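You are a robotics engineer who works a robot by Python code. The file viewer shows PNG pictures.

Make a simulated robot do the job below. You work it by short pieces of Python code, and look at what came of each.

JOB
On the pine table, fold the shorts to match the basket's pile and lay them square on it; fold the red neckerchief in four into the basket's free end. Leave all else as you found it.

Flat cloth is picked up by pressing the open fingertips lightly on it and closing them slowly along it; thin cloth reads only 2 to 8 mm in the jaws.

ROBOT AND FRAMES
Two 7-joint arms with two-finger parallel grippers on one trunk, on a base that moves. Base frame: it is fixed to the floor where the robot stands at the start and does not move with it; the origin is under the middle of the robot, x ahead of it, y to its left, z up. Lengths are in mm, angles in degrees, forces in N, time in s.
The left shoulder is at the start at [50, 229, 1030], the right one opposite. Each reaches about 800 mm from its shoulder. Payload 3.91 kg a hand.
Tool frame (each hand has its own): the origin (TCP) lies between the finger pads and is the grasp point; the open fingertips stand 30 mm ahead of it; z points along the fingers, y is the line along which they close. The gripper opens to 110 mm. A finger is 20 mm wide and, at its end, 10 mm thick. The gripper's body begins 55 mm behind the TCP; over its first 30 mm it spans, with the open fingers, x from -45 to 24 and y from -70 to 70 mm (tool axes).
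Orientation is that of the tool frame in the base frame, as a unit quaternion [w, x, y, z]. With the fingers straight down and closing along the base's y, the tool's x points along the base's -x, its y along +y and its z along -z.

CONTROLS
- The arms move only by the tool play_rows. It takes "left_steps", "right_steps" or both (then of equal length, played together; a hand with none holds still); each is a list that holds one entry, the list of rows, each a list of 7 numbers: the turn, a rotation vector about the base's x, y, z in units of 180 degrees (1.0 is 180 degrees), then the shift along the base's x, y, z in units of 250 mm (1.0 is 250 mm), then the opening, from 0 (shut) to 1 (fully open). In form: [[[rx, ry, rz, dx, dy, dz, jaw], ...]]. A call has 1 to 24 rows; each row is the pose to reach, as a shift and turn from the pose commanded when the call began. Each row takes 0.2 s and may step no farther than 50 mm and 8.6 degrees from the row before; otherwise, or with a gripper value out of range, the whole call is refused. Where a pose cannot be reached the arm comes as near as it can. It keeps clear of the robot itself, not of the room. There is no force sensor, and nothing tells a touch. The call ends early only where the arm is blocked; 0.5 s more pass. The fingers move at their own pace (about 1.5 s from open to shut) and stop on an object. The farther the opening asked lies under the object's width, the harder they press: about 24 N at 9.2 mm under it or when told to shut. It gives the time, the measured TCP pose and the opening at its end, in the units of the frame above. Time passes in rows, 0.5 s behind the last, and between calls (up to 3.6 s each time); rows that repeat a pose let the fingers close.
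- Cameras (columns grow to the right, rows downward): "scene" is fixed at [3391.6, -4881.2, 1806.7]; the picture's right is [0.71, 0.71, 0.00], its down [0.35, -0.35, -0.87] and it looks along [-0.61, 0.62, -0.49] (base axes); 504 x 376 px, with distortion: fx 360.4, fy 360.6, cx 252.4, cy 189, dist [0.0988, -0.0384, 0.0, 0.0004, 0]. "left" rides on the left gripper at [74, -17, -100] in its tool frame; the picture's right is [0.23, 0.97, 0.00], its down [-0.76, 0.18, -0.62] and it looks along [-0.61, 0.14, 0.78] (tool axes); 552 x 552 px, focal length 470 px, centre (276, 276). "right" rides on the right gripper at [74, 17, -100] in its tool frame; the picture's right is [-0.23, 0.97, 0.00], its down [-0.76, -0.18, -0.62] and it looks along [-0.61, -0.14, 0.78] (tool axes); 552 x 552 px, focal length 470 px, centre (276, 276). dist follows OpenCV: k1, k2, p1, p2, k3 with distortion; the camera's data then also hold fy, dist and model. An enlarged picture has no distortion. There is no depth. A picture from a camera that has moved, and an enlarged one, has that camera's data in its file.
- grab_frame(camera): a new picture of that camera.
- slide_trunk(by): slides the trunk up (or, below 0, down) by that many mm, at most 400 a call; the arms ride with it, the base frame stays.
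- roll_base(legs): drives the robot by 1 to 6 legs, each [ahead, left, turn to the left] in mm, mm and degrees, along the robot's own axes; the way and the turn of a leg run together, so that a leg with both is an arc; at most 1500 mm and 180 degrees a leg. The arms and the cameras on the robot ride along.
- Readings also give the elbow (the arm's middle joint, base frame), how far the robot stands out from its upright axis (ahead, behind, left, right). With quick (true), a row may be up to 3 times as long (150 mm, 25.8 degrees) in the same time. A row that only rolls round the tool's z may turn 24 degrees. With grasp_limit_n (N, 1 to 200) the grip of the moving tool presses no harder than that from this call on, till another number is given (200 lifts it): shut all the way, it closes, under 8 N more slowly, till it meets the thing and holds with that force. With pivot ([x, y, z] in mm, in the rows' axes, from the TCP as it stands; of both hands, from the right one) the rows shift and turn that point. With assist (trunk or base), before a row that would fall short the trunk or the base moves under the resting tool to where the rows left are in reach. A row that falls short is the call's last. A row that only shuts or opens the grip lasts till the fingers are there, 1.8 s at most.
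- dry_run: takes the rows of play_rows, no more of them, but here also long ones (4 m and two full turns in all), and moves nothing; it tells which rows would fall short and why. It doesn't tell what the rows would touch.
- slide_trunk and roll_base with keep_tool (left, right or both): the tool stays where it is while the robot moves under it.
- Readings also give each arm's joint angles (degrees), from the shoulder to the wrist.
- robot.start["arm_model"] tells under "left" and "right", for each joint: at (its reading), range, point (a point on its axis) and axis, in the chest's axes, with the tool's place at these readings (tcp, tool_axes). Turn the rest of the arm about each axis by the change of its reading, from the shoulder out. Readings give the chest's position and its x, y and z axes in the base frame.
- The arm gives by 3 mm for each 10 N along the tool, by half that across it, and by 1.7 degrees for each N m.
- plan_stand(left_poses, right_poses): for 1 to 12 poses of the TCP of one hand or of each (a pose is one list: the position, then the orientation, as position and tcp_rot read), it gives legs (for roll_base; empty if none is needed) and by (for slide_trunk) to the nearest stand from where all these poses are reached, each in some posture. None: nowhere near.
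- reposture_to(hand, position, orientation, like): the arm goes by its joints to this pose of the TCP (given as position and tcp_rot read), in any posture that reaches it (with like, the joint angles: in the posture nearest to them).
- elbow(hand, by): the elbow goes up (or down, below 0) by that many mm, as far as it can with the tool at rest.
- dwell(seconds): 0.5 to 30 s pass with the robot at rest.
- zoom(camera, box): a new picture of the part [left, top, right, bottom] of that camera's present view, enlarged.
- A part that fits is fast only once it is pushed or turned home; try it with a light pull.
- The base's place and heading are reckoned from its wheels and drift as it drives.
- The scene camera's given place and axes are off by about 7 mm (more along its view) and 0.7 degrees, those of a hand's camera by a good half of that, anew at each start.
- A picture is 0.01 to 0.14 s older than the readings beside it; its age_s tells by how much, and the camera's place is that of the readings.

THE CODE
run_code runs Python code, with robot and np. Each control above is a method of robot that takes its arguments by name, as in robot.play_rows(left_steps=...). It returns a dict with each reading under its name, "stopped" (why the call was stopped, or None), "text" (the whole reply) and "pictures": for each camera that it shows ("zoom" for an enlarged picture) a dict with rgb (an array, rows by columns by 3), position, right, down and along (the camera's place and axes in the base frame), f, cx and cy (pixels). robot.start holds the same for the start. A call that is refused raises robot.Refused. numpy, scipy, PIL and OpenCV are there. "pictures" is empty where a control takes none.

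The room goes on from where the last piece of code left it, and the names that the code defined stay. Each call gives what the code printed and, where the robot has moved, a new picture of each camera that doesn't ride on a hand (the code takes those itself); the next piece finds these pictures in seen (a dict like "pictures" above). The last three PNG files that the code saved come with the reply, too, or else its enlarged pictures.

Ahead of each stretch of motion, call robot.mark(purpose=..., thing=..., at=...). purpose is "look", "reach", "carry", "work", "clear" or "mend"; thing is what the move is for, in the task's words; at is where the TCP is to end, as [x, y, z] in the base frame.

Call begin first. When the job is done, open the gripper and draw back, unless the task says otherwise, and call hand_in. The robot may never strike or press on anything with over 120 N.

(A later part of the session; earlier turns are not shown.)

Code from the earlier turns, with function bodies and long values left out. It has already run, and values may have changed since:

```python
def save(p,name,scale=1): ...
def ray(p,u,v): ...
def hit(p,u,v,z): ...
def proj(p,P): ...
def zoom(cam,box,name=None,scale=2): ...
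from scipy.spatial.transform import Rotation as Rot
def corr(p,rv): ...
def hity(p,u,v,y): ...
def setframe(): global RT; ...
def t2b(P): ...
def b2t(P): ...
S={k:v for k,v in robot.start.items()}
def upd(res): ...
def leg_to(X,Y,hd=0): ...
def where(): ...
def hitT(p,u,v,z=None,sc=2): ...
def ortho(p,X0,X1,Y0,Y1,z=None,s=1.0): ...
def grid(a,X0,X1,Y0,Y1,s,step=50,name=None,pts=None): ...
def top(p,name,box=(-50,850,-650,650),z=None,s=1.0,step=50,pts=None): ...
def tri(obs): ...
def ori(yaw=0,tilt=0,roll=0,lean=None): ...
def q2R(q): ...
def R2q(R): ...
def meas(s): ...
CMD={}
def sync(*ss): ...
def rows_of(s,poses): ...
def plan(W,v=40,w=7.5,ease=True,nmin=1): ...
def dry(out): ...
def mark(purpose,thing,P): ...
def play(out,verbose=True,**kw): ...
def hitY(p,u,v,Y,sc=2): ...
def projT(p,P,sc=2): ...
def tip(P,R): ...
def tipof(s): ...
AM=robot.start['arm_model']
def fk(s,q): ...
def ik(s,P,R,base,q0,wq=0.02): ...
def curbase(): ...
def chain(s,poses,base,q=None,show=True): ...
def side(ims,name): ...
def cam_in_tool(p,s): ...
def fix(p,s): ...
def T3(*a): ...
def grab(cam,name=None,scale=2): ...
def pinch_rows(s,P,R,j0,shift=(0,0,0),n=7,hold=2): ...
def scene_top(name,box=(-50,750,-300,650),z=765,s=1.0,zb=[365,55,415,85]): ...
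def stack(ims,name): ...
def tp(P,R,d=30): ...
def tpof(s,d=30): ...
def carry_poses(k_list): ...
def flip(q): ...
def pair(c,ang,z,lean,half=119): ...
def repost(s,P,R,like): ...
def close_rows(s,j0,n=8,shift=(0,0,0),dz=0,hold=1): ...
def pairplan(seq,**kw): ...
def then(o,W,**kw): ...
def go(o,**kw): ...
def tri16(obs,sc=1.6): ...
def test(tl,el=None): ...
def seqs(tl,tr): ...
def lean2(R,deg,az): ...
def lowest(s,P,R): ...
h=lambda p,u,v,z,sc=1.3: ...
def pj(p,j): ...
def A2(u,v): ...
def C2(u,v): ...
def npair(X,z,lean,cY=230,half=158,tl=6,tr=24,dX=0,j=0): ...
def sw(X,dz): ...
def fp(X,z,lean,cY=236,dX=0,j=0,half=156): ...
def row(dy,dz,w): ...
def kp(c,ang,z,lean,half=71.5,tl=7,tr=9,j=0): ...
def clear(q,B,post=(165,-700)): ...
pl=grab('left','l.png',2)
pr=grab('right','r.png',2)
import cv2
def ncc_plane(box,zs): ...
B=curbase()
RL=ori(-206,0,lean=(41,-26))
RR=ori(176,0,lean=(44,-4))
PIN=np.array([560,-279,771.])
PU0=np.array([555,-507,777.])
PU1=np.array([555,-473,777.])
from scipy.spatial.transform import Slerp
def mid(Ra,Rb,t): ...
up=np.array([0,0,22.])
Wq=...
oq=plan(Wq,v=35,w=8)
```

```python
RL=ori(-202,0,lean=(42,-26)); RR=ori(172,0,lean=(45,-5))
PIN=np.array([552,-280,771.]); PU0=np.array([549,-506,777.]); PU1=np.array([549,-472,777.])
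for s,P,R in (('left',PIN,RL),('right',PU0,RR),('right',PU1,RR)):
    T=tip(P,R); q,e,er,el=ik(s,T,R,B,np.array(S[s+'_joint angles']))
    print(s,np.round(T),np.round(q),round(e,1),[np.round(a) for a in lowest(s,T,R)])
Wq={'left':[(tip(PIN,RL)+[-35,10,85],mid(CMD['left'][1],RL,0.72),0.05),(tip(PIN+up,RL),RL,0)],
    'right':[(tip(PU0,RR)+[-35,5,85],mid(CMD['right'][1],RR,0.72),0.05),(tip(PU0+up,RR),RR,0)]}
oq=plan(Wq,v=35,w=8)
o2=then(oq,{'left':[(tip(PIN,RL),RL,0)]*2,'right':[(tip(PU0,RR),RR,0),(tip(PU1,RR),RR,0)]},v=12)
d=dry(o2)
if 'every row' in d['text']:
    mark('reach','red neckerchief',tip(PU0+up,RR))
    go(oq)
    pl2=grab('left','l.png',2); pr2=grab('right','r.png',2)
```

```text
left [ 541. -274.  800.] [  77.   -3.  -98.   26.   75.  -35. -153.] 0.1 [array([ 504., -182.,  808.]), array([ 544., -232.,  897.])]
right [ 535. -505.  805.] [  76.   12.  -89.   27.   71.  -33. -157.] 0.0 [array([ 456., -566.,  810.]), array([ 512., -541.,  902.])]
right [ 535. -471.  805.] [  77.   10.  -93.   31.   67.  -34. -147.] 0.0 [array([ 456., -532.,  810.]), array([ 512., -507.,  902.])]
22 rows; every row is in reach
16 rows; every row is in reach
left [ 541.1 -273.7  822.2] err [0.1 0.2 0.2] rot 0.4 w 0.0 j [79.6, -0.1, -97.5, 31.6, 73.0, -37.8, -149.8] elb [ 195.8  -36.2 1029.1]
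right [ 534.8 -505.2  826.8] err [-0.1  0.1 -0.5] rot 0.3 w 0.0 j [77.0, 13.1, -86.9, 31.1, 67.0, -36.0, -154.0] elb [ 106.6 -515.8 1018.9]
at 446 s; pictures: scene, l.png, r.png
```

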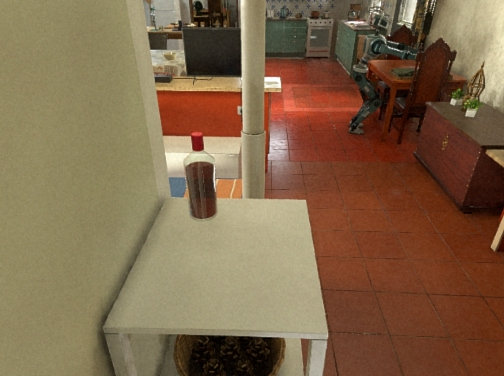

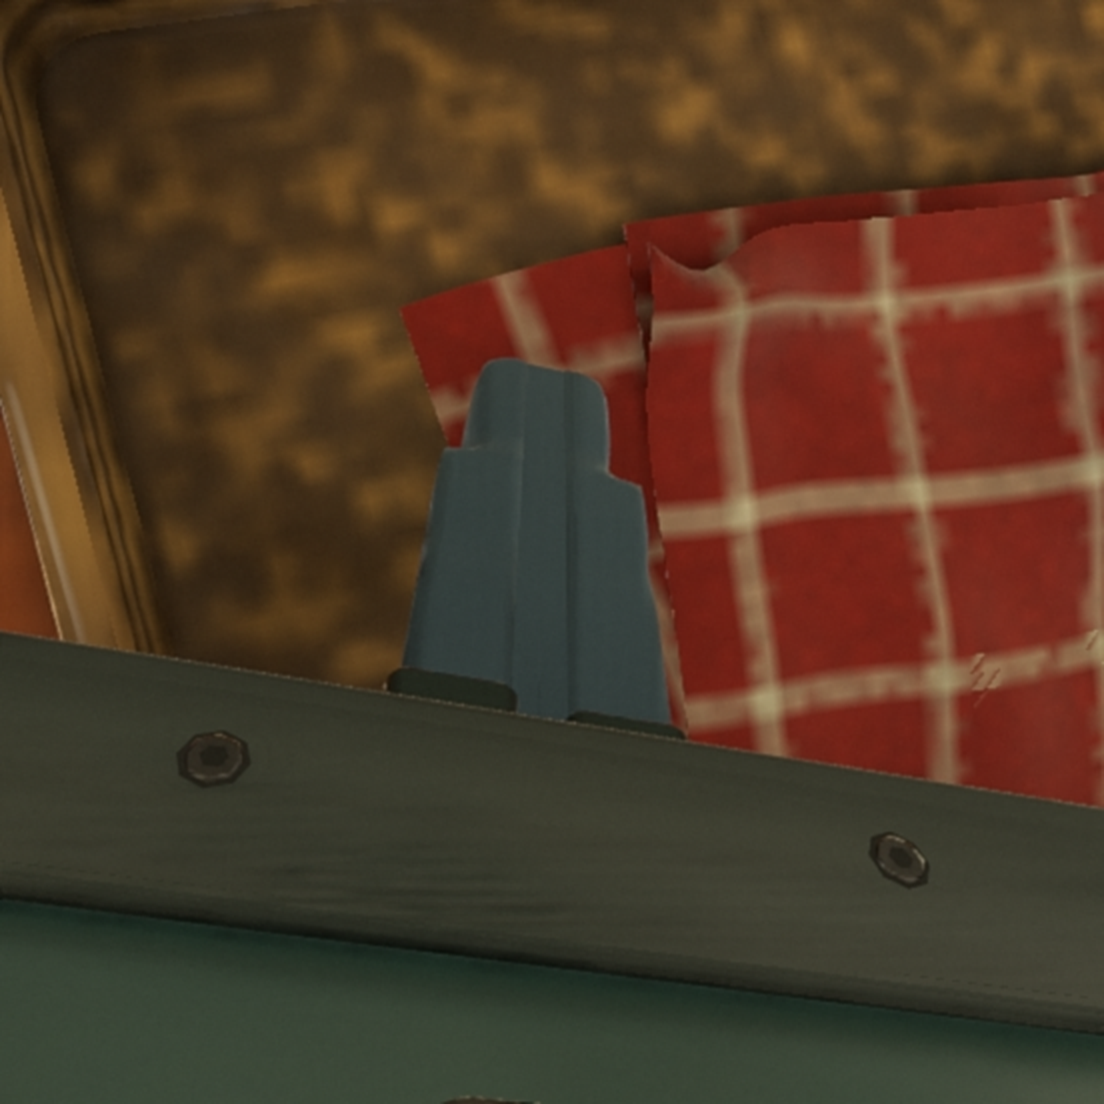

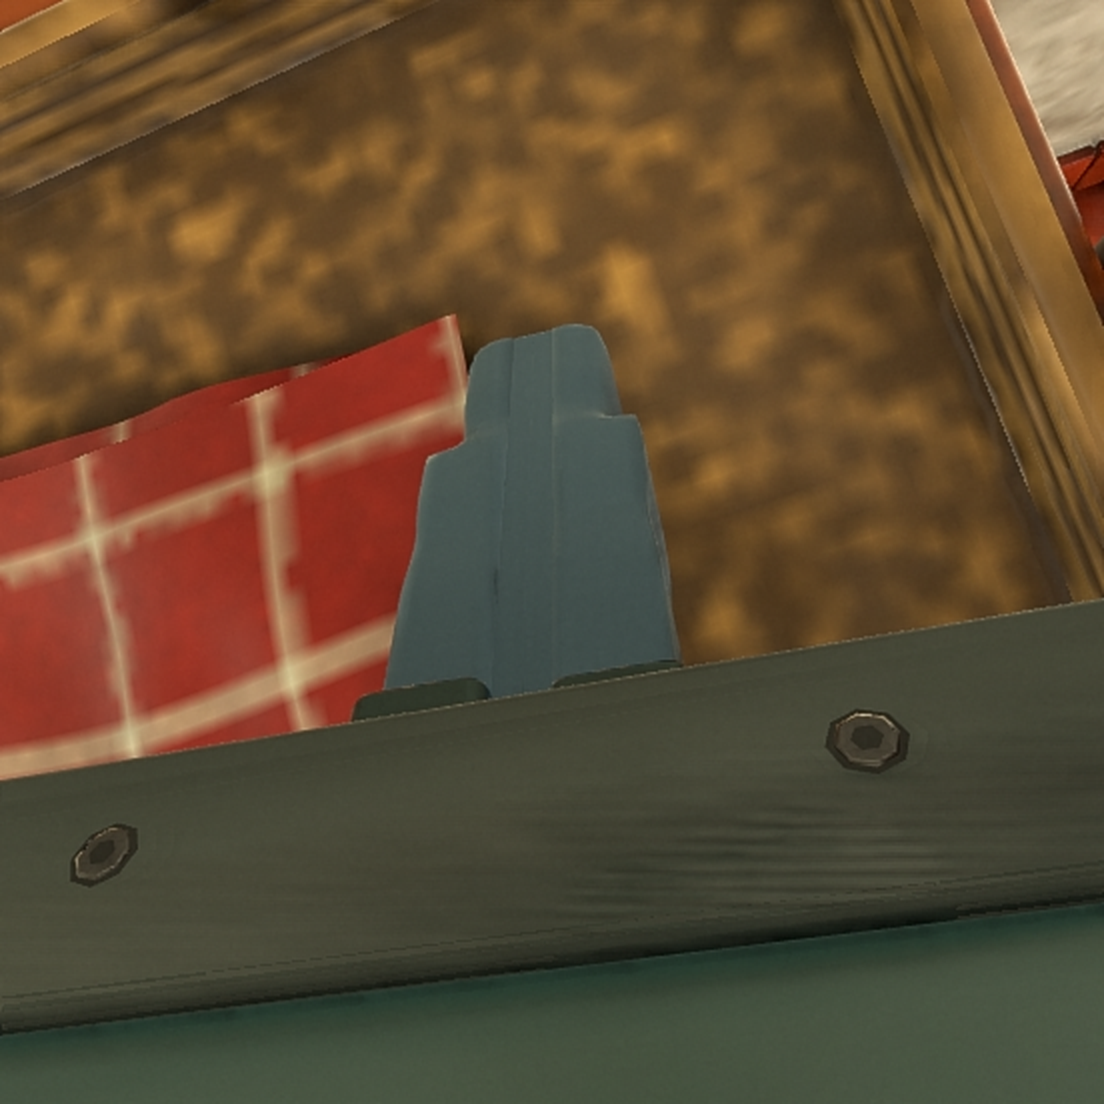

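```python
def prep(im):
    a=np.asarray(im).astype(np.float32).mean(2); return cv2.GaussianBlur(a,(0,0),2)-cv2.GaussianBlur(a,(0,0),14)
def fitz(pn,po,box,zo=774):
    X0,X1,Y0,Y1=box; m=10; out=[]
    a=prep(ortho(po,X0-m,X1+m,Y0-m,Y1+m,z=zo,s=2))
    for z in np.arange(760,786,1.0):
        b=prep(ortho(pn,X0-m,X1+m,Y0-m,Y1+m,z=z,s=2))[2*m:-2*m,2*m:-2*m]
        r=cv2.matchTemplate(a,b,cv2.TM_CCOEFF_NORMED); i,j=np.unravel_index(r.argmax(),r.shape)
        out.append((round(float(r.max()),3),float(z),'old-new X',-(i-2*m)/2,'Y',-(j-2*m)/2))
    return sorted(out)[-3:]
print(fitz(pl2,pl,(600,632,-400,-235)))
print(fitz(pl2,pl,(530,630,-266,-232)))
print(fitz(pr2,pl,(600,638,-555,-410)))
print(fitz(pr2,pr,(600,638,-520,-410)))
print('D',hitT(pl2,400,311,775.5),'C',hitT(pl2,623,225,780),'farR',hitT(pr2,455,315,785))
top(pl2,'t.png',box=(500,650,-400,-210),z=775,s=5,step=10)
top(pr2,'t2.png',box=(500,650,-590,-400),z=785,s=5,step=10)
```

```text
[(0.938, 770.0, 'old-new X', np.float64(-2.5), 'Y', np.float64(-4.0)), (0.939, 768.0, 'old-new X', np.float64(-3.5), 'Y', np.float64(-3.5)), (0.944, 769.0, 'old-new X', np.float64(-3.0), 'Y', np.float64(-3.5))]
[(0.93, 769.0, 'old-new X', np.float64(-3.5), 'Y', np.float64(-4.0)), (0.931, 768.0, 'old-new X', np.float64(-3.5), 'Y', np.float64(-4.0)), (0.931, 770.0, 'old-new X', np.float64(-3.0), 'Y', np.float64(-4.0))]
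[(0.882, 771.0, 'old-new X', np.float64(-1.5), 'Y', np.float64(-1.5)), (0.883, 769.0, 'old-new X', np.float64(-2.5), 'Y', np.float64(-2.5)), (0.888, 770.0, 'old-new X', np.float64(-2.0), 'Y', np.float64(-2.0))]
[(0.969, 772.0, 'old-new X', np.float64(-2.5), 'Y', np.float64(0.0)), (0.969, 774.0, 'old-new X', np.float64(-1.0), 'Y', np.float64(1.0)), (0.972, 773.0, 'old-new X', np.float64(-2.0), 'Y', np.float64(0.5))]
D [ 587.3 -266.8  775.5] C [ 595.  -311.1  780. ] farR [ 583.2 -491.2  785. ]
at 446 s; pictures: t.png, t2.png
```

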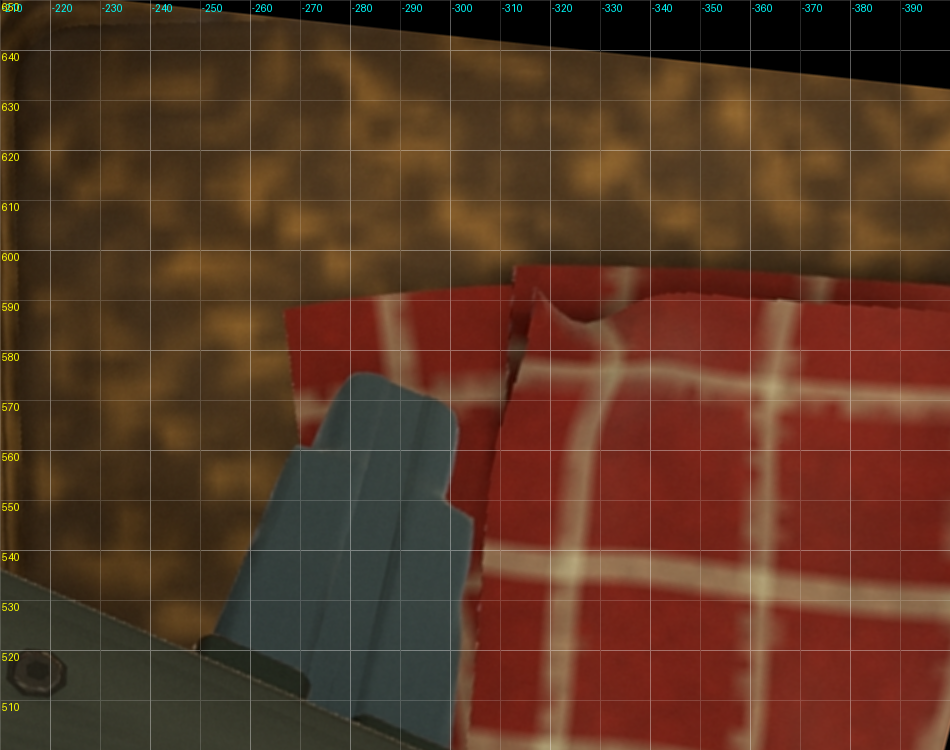

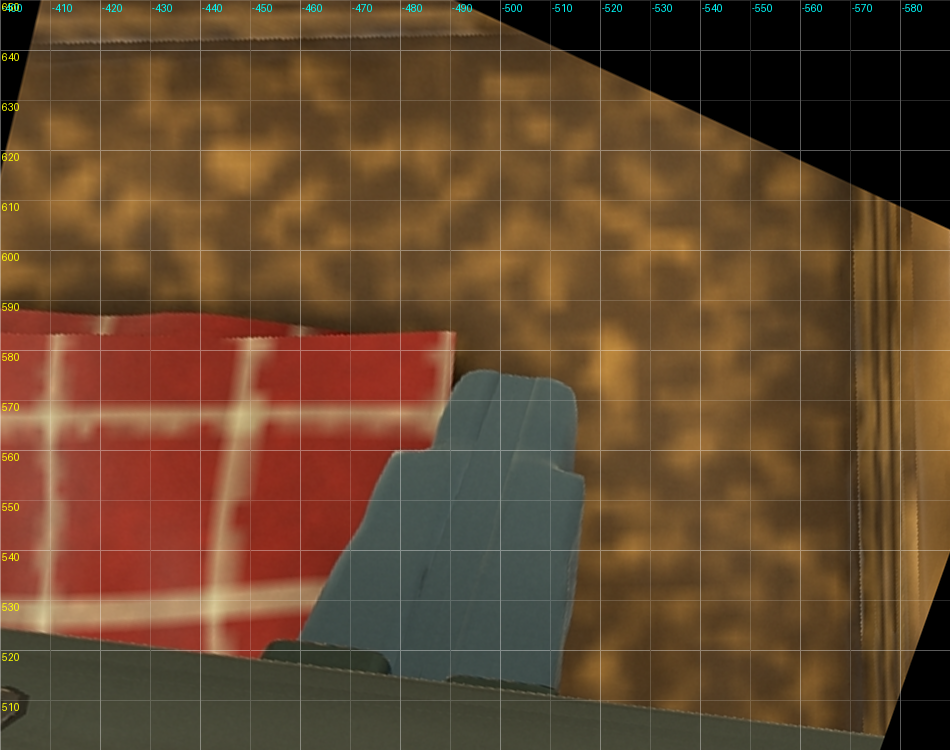

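```python
PIN=np.array([553,-276,768.5]); PU0=np.array([549,-506,775.5]); PU1=np.array([549,-473,775.5])
mark('work','red neckerchief',tip(PU1,RR))
oq=plan({'left':[(tip(PIN,RL),RL,0)],'right':[(tip(PU0,RR),RR,0)]},v=9)
oq=then(oq,{'left':[(tip(PIN,RL),RL,0)],'right':[(tip(PU1,RR),RR,0)]},v=6)
go(oq)
pl3=grab('left','l.png',2); pr3=grab('right','r.png',2)
```

```text
11 rows; every row is in reach
left [ 542.1 -269.4  799.2] err [0.2 0.4 1.7] rot 0.4 w 0.0 j [76.9, -1.7, -96.7, 27.3, 73.2, -35.3, -152.6] elb [ 191.1  -44.  1015. ]
right [ 534.5 -472.1  804.5] err [-0.4  0.2  0.7] rot 0.3 w 0.0 j [75.0, 9.2, -87.9, 29.5, 62.7, -34.6, -148.6] elb [ 110.5 -496.  1008.1]
at 448 s; pictures: scene, l.png, r.png
```

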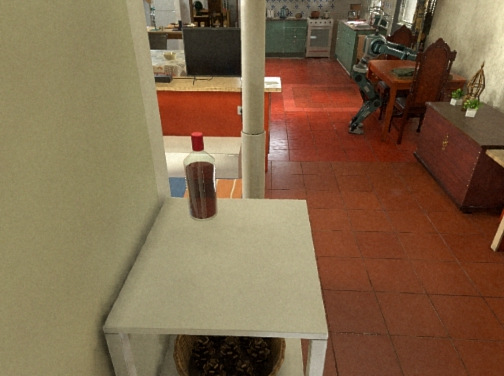

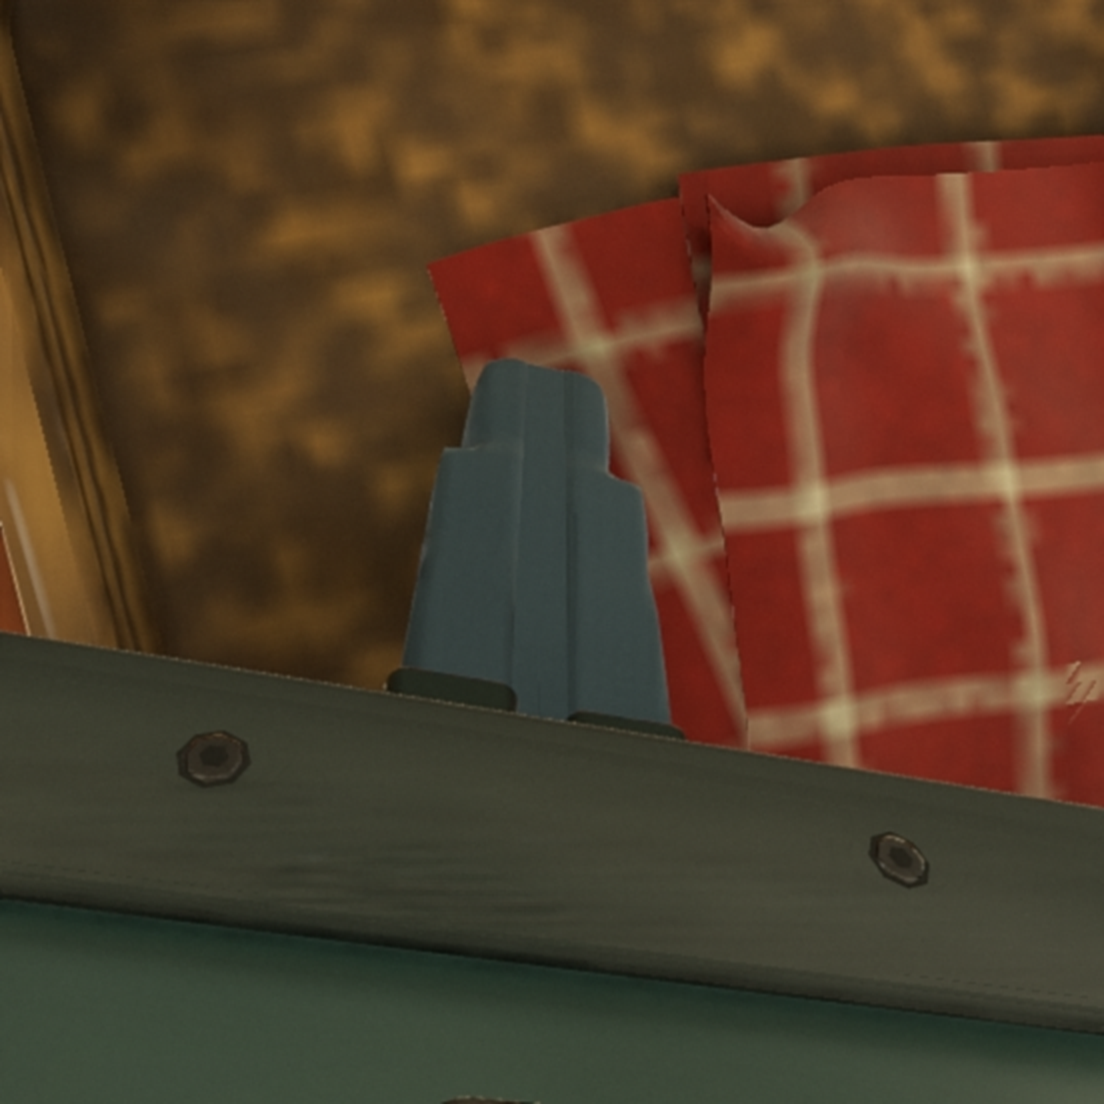

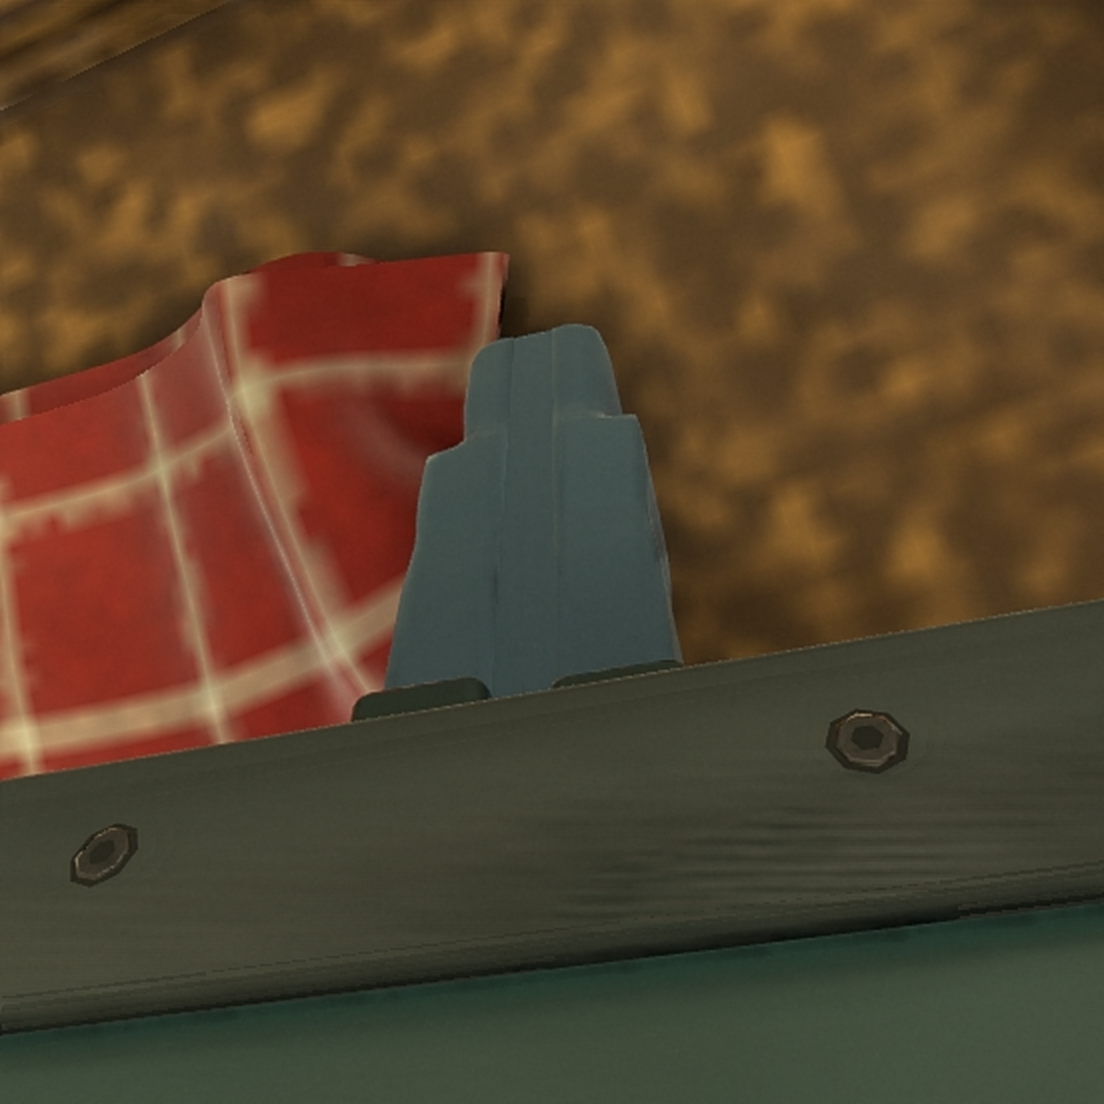

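```python
import copy
def shifted(p,d):
    q=dict(p); q['position']=np.array(p['position'])+RT@np.array(d,float); return q
# bring the older pictures into the left hand's present reckoning (floor 769.5)
plA=shifted(pl,(3.0,3.7,-4.5)); prA=shifted(pr,(3.0,3.7,-4.5))
print(fitz(pl3,plA,(600,625,-380,-235),zo=769.5))
for k,obs in {'D':[(plA,812,224),(prA,462,594),(pl2,400,311),(pl3,427,264)],
 'C':[(plA,787,343),(pl2,623,225),(pl3,679,174)],
 'Btip':[(plA,778,355),(pl2,651,244),(pl3,709,196)],
 'Bkink':[(plA,750,376),(pl2,712,268),(pl3,775,228)],
 'Bcross':[(plA,731,387),(pl2,738,313),(pl3,810,272)],
 'Bcross2':[(plA,644,352),(pl2,742,513),(pl3,817,502)],
 'Bcross3':[(plA,690,448),(pl2,884,302),(pl3,967,268)],
 'Dcross':[(plA,745,283),(pl3,595,347)]}.items():
    print(k,tri(obs))
print(hitT(pr3,508,255,780),hitT(pr3,508,255,790),hitT(pr3,215,285,795))
z1=zoom('left',[310,60,450,200],'z1.png',2)
z2=zoom('right',[80,100,300,320],'z2.png',2)
z3=zoom('right',[200,110,300,210],'z3.png',2)
```

```text
[(0.867, 765.0, 'old-new X', np.float64(-2.0), 'Y', np.float64(1.0)), (0.867, 767.0, 'old-new X', np.float64(-1.0), 'Y', np.float64(0.0)), (0.871, 766.0, 'old-new X', np.float64(-1.5), 'Y', np.float64(0.5))]
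D (array([ 588.7, -267.2,  770.5]), [0.7, 1.1, 0.1, 1.5])
C (array([ 598.1, -314. ,  771.7]), [0.2, 0.4, 0.5])
Btip (array([ 591. , -315.4,  779.5]), [0.2, 0.5, 0.6])
Bkink (array([ 585.3, -328. ,  775.7]), [0.2, 0.6, 0.6])
Bcross (array([ 574.4, -328.4,  783.2]), [0.6, 0.4, 0.8])
Bcross2 (array([ 537. , -322. ,  777.9]), [1.2, 0.6, 0.6])
Bcross3 (array([ 572.9, -364.6,  773.8]), [0.4, 0.3, 0.6])
Dcross (array([ 571.7, -292.8,  769.5]), [0.2, 0.2])
[ 581.6 -472.9  780. ] [ 576.7 -474.1  790. ] [ 586.8 -429.9  795. ]
at 448 s; pictures: z1.png, z2.png, z3.png
```

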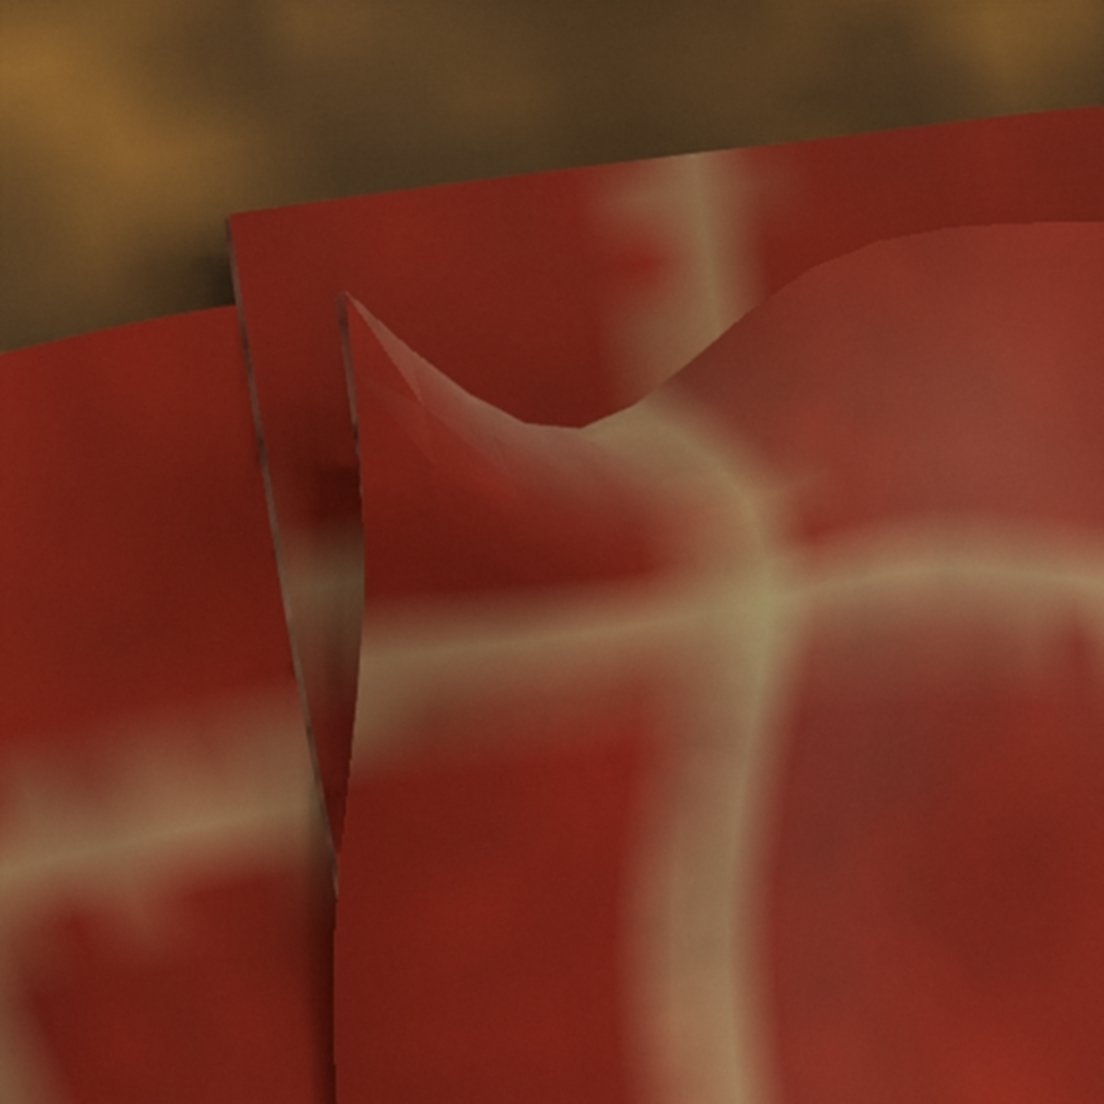

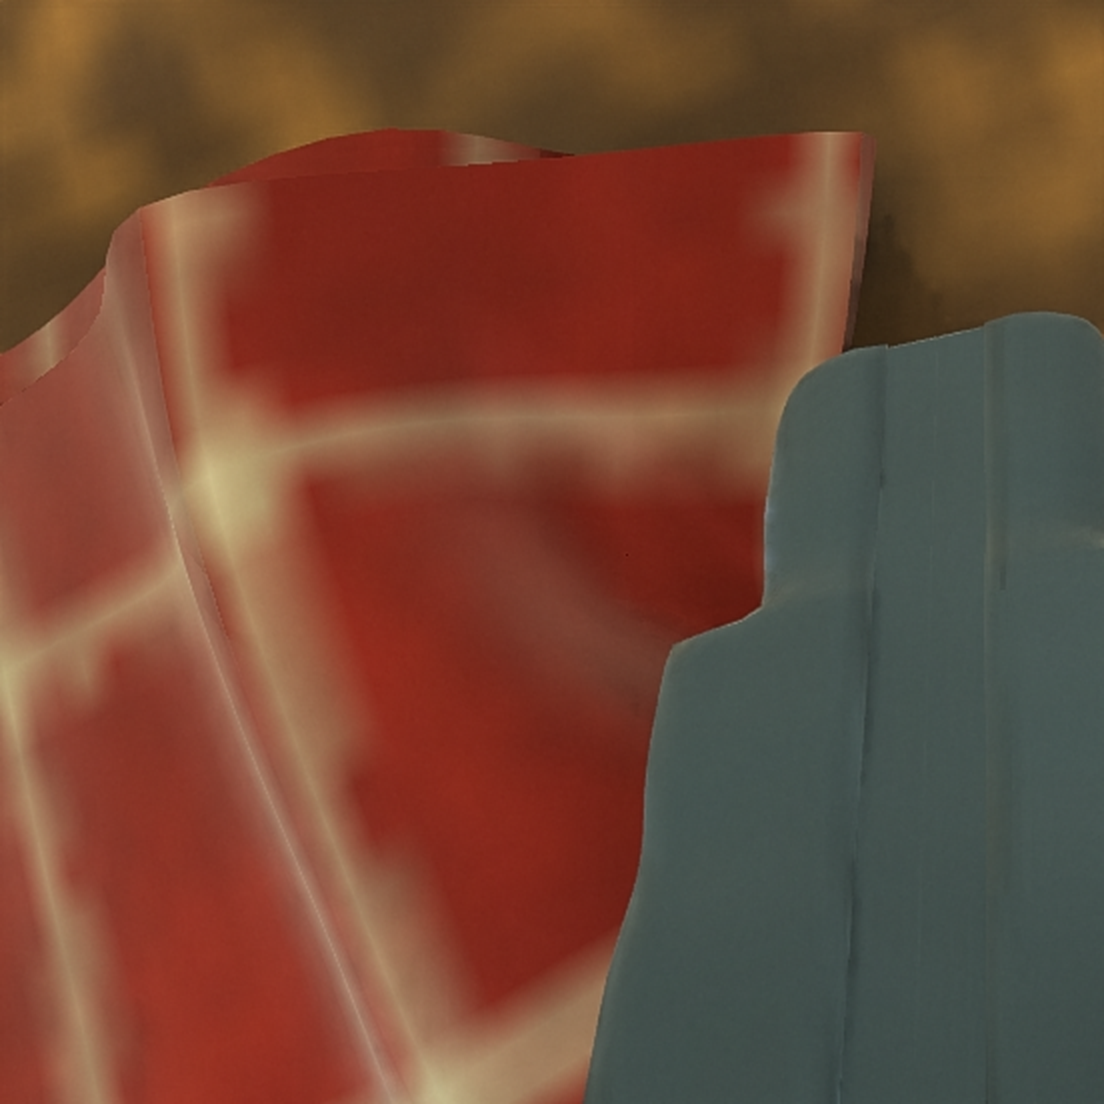

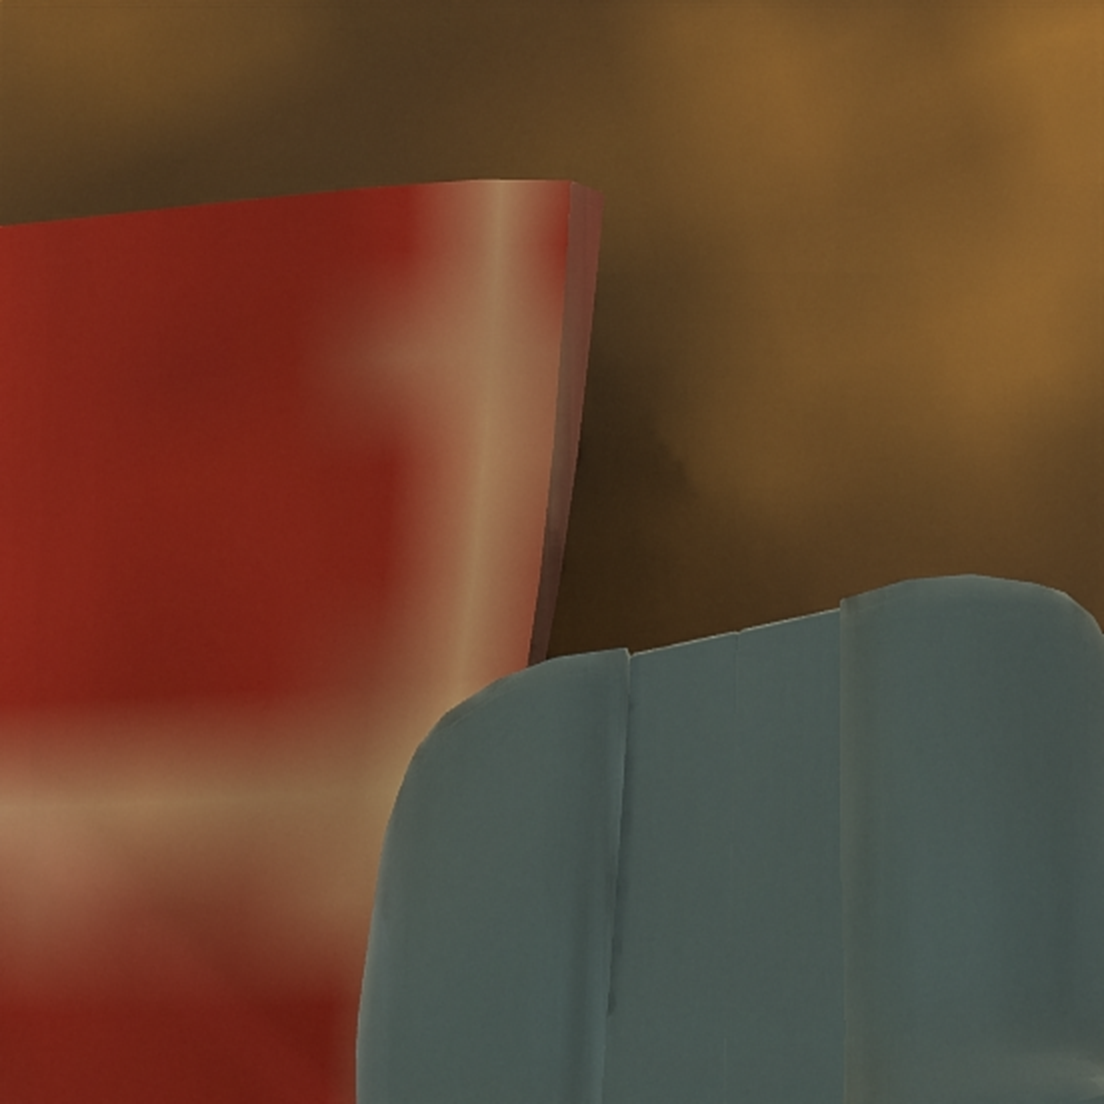

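```python
B=curbase()
for lean in (48,50,52,54):
    R=ori(-204,0,lean=(lean,-24))
    for P in ((567,-324,774),(560,-338,774)):
        T=tip(P,R); q,e,er,el=ik('left',T,R,B,np.array(S['left_joint angles']))
        M=R.as_matrix(); ends=[np.round(T+M@np.array([-45,y,-55])) for y in (-70,70)]
        print(lean,P,np.round(q),round(e,1),ends)
T,R=meas('right'); M=R.as_matrix(); print([np.round(T+M@np.array([x,y,-55])) for y in (-70,70) for x in (-45,24)])
# rim height near the left hand from two left pictures
top(pl3,'t.png',box=(500,650,-400,-200),z=770,s=5,step=10)
```

```text
48 (567, -324, 774) [  74.  -16.  -94.    8.   72.  -28. -160.] 11.3 [array([ 516., -225.,  805.]), array([ 459., -353.,  805.])]
48 (560, -338, 774) [  74.  -17.  -92.    8.   67.  -28. -157.] 12.3 [array([ 509., -239.,  805.]), array([ 452., -367.,  805.])]
50 (567, -324, 774) [  74.  -16.  -96.    8.   72.  -26. -158.] 8.1 [array([ 515., -224.,  802.]), array([ 458., -352.,  802.])]
50 (560, -338, 774) [  74.  -17.  -95.    8.   68.  -26. -155.] 9.1 [array([ 508., -238.,  802.]), array([ 451., -366.,  802.])]
52 (567, -324, 774) [  73.  -16.  -98.    8.   71.  -23. -155.] 5.0 [array([ 515., -224.,  799.]), array([ 458., -352.,  799.])]
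52 (560, -338, 774) [  73.  -17.  -98.    8.   68.  -24. -152.] 6.1 [array([ 508., -238.,  799.]), array([ 451., -366.,  799.])]
54 (567, -324, 774) [  73.  -16. -100.    8.   69.  -21. -152.] 2.2 [array([ 514., -224.,  796.]), array([ 457., -352.,  796.])]
54 (560, -338, 774) [  73.  -17. -101.    8.   67.  -21. -149.] 3.3 [array([ 507., -238.,  796.]), array([ 450., -366.,  796.])]
[array([ 473., -394.,  814.]), array([ 521., -402.,  863.]), array([ 455., -533.,  809.]), array([ 503., -541.,  858.])]
at 448 s; pictures: t.png
```

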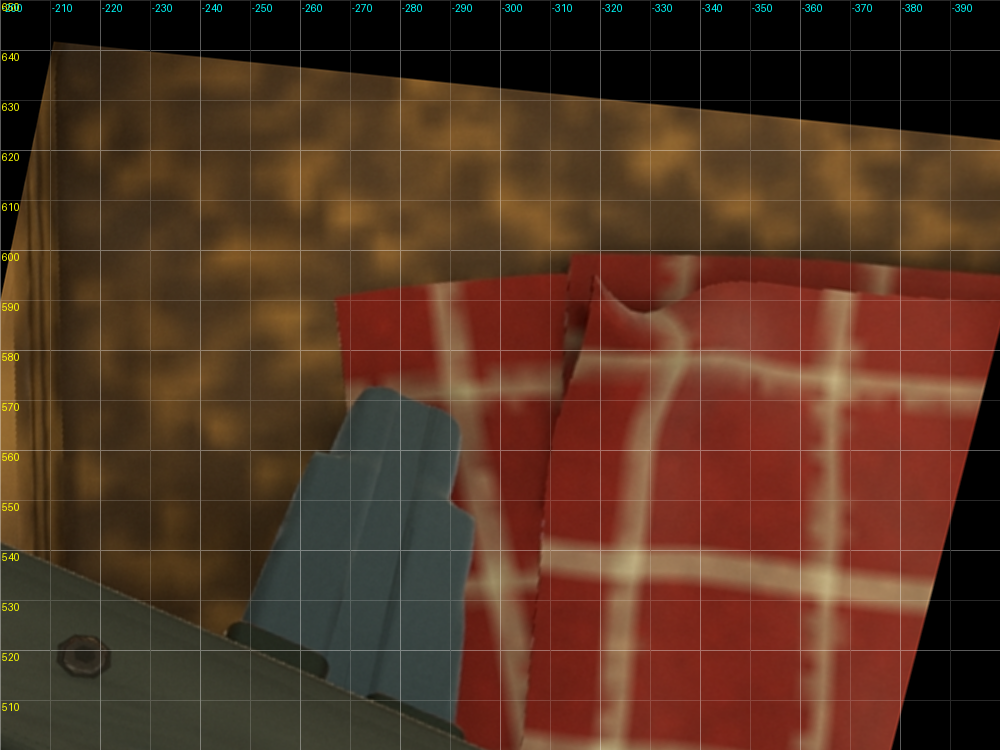

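```python
for dz in (0,-40,-70,-100,-130):
    Bz=(B[0],B[1],B[2],B[3]+dz)
    for lean in (48,51):
        R=ori(-206,0,lean=(lean,-26))
        T=tip((558,-337,774),R); q,e,er,el=ik('left',T,R,Bz,np.array(S['left_joint angles']))
        print(dz,lean,np.round(q),round(e,1),np.round(el))
    q,e,er,el=ik('right',*CMD['right'],Bz,np.array(S['right_joint angles'])); print('   right',np.round(q),round(e,1),np.round(el))
R=ori(-206,0,lean=(51,-26))
for X in (545,552,560):
    oo={'left':[(tip((X,-320,792),R),R,0.3),(tip((X+6,-323,774),R),R,0.3),(tip((X,-337,774),R),R,0)]}
    d=dry(oo)
print(S['trunk travel left (down, up)'])
```

```text
0 48 [  74.  -17.  -96.    8.   75.  -28. -161.] 9.8 [ 159. -113. 1007.]
0 51 [  74.  -17.  -97.    8.   73.  -24. -159.] 5.0 [ 157. -113. 1003.]
   right [  75.   10.  -88.   30.   63.  -35. -149.] 0.0 [ 111. -496. 1008.]
-40 48 [  78.  -17.  -94.    8.   76.  -32. -163.] 1.5 [ 163. -115.  987.]
-40 51 [  79.  -10.  -99.   21.   67.  -30. -147.] 0.0 [179. -84. 986.]
   right [  79.   14.  -88.   38.   62.  -40. -146.] 0.0 [ 110. -515.  988.]
-70 48 [  82.  -11.  -96.   20.   73.  -36. -154.] 0.0 [180. -89. 974.]
-70 51 [  82.   -7.  -99.   28.   66.  -33. -143.] 0.0 [189. -68. 974.]
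   right [  81.   15.  -88.   41.   63.  -43. -145.] 0.0 [ 109. -523.  973.]
-100 48 [  85.   -9.  -96.   25.   72.  -39. -151.] 0.0 [187. -77. 961.]
-100 51 [  86.   -5.  -98.   32.   66.  -36. -143.] 0.0 [194. -60. 961.]
   right [  84.   16.  -87.   43.   64.  -46. -146.] 0.0 [ 109. -529.  957.]
-130 48 [  88.   -8.  -95.   28.   73.  -42. -151.] 0.0 [191. -71. 947.]
-130 51 [  88.   -4.  -97.   34.   67.  -39. -143.] 0.0 [197. -55. 947.]
   right [  87.   17.  -86.   44.   65.  -49. -147.] 0.0 [ 109. -531.  941.]
3 rows; every row is in reach
3 rows; every row is in reach
3 rows; left hand would fall short: row 2, 3 (row 2: the arm is stretched; short by 6.0 mm and 0.0 degrees; the last pose is in reach with the trunk moved by -50.0 mm; with assist the robot looks for a place from which the rows are in reach)
[-308.0, 195.0]
at 448 s; pictures: scene
```

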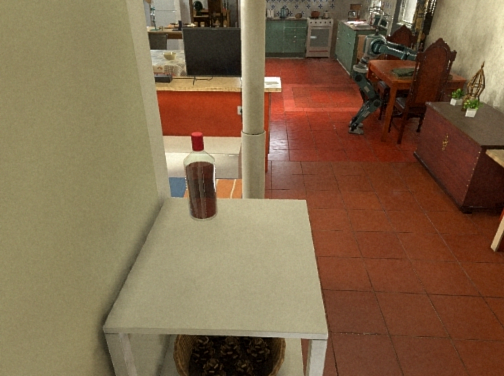

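```python
RP=ori(-206,0,lean=(51,-26)); uy=np.array([np.sin(np.radians(26)),np.cos(np.radians(26)),0])
PE=np.array([549,-337,774.]); w0=38; PS=PE+uy*w0/2
oq=plan({'left':[(tip((553,-283,786),mid(RL,RP,0.25)),mid(RL,RP,0.25),0.08),(tip(PS+[-2,4,15],mid(RL,RP,0.9)),mid(RL,RP,0.9),w0/110),(tip(PS,RP),RP,w0/110)]},v=[12,14,7],w=4)
oc=then(oq,{'left':[(tip(PE,RP),RP,0)]},v=2.8,ease=False)
d=dry(oc)
if 'every row' in d['text']:
    mark('mend','red neckerchief',tip(PS,RP))
    go(oq)
    print(meas('right')[0]-CMD['right'][0],S['chest position'])
    pl4=grab('left','l.png',2); z1=zoom('left',[170,110,390,330],'z1.png',2)
```

```text
15 rows; every row is in reach
8 rows; every row is in reach
left [ 542.2 -312.   800.3] err [ 0.1  0.5 -0.4] rot 0.3 w 37.5 j [74.9, -7.8, -99.6, 22.1, 63.4, -25.9, -145.3] elb [ 178.   -74.8 1005. ]
[-0.1 -0.1  0.1] [1039.9, -506.2, 1087.6]
at 450 s; pictures: scene, l.png, z1.png
```

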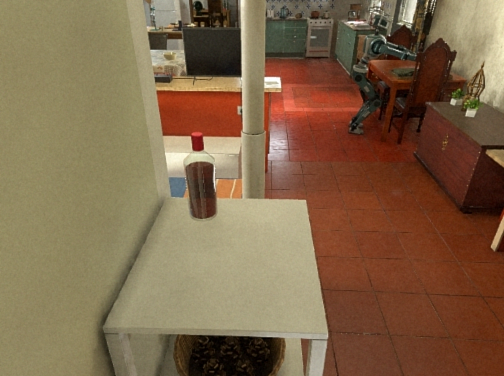

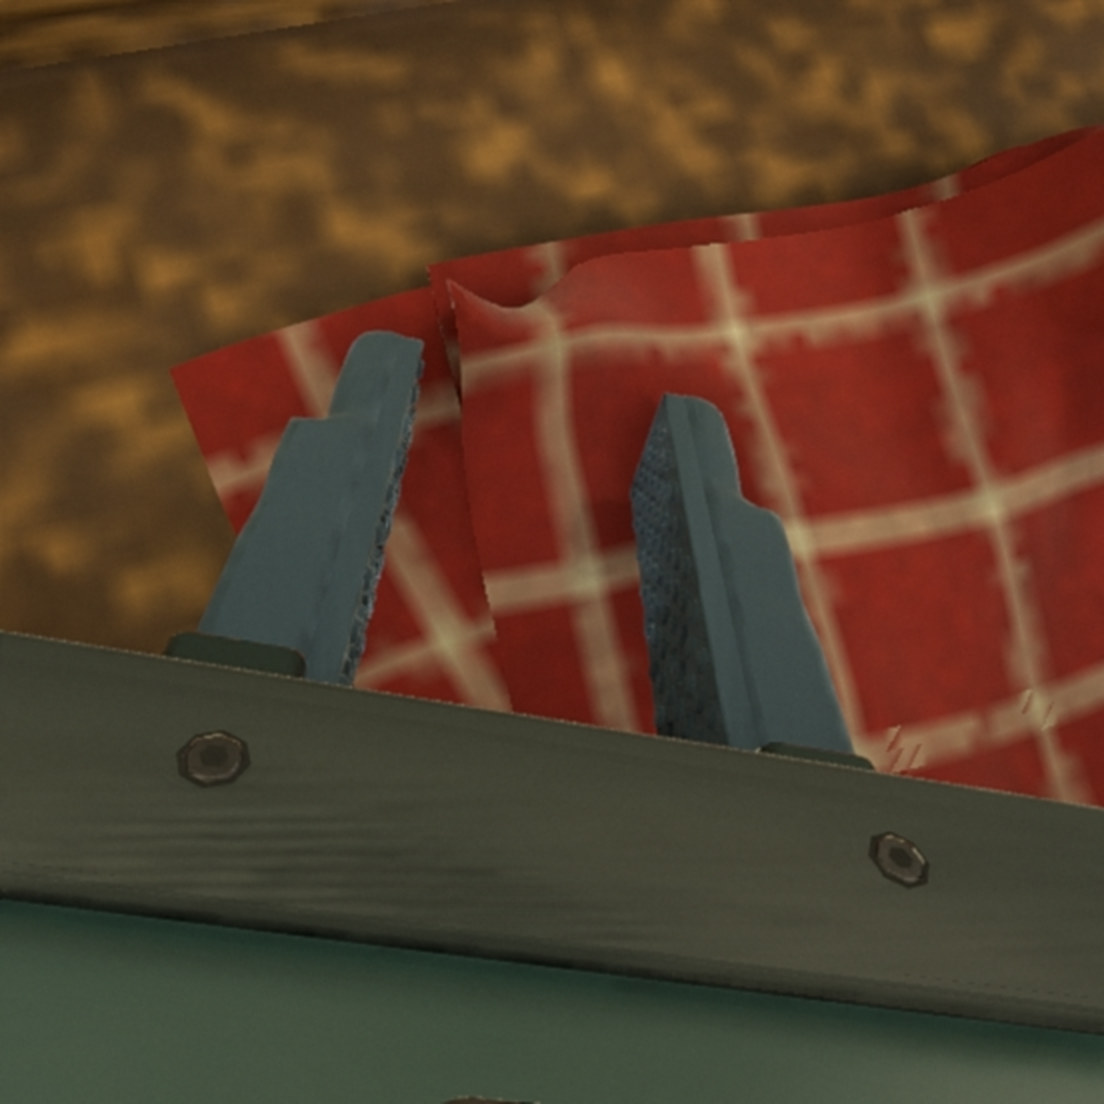

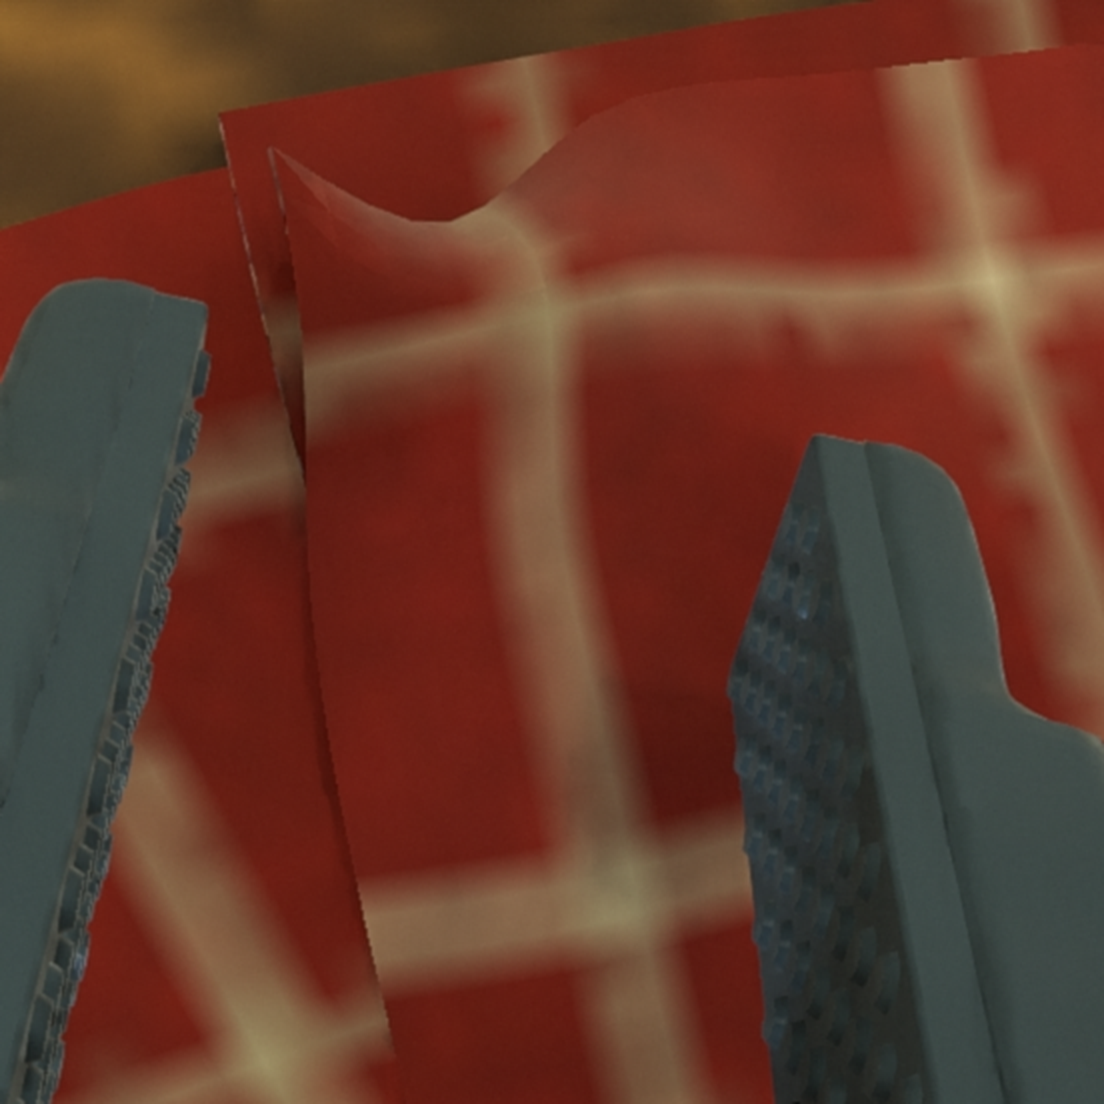

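```python
PE=np.array([549.5,-335.5,773.3])
oc=plan({'left':[(tip(PE,RP),RP,0)]},v=2.6,ease=False)
oc['left'].append(oc['left'][-1])
go(oc)
pl5=grab('left','l.png',2); z1=zoom('left',[170,110,390,330],'z1.png',2)
```

```text
8 rows; every row is in reach
left [ 534.8 -326.9  800.2] err [0.6 1.1 0.2] rot 0.2 w 0.0 j [74.6, -10.3, -99.5, 20.1, 62.7, -26.3, -144.6] elb [ 172.7  -87.8 1004. ]
at 452 s; pictures: scene, l.png, z1.png
```

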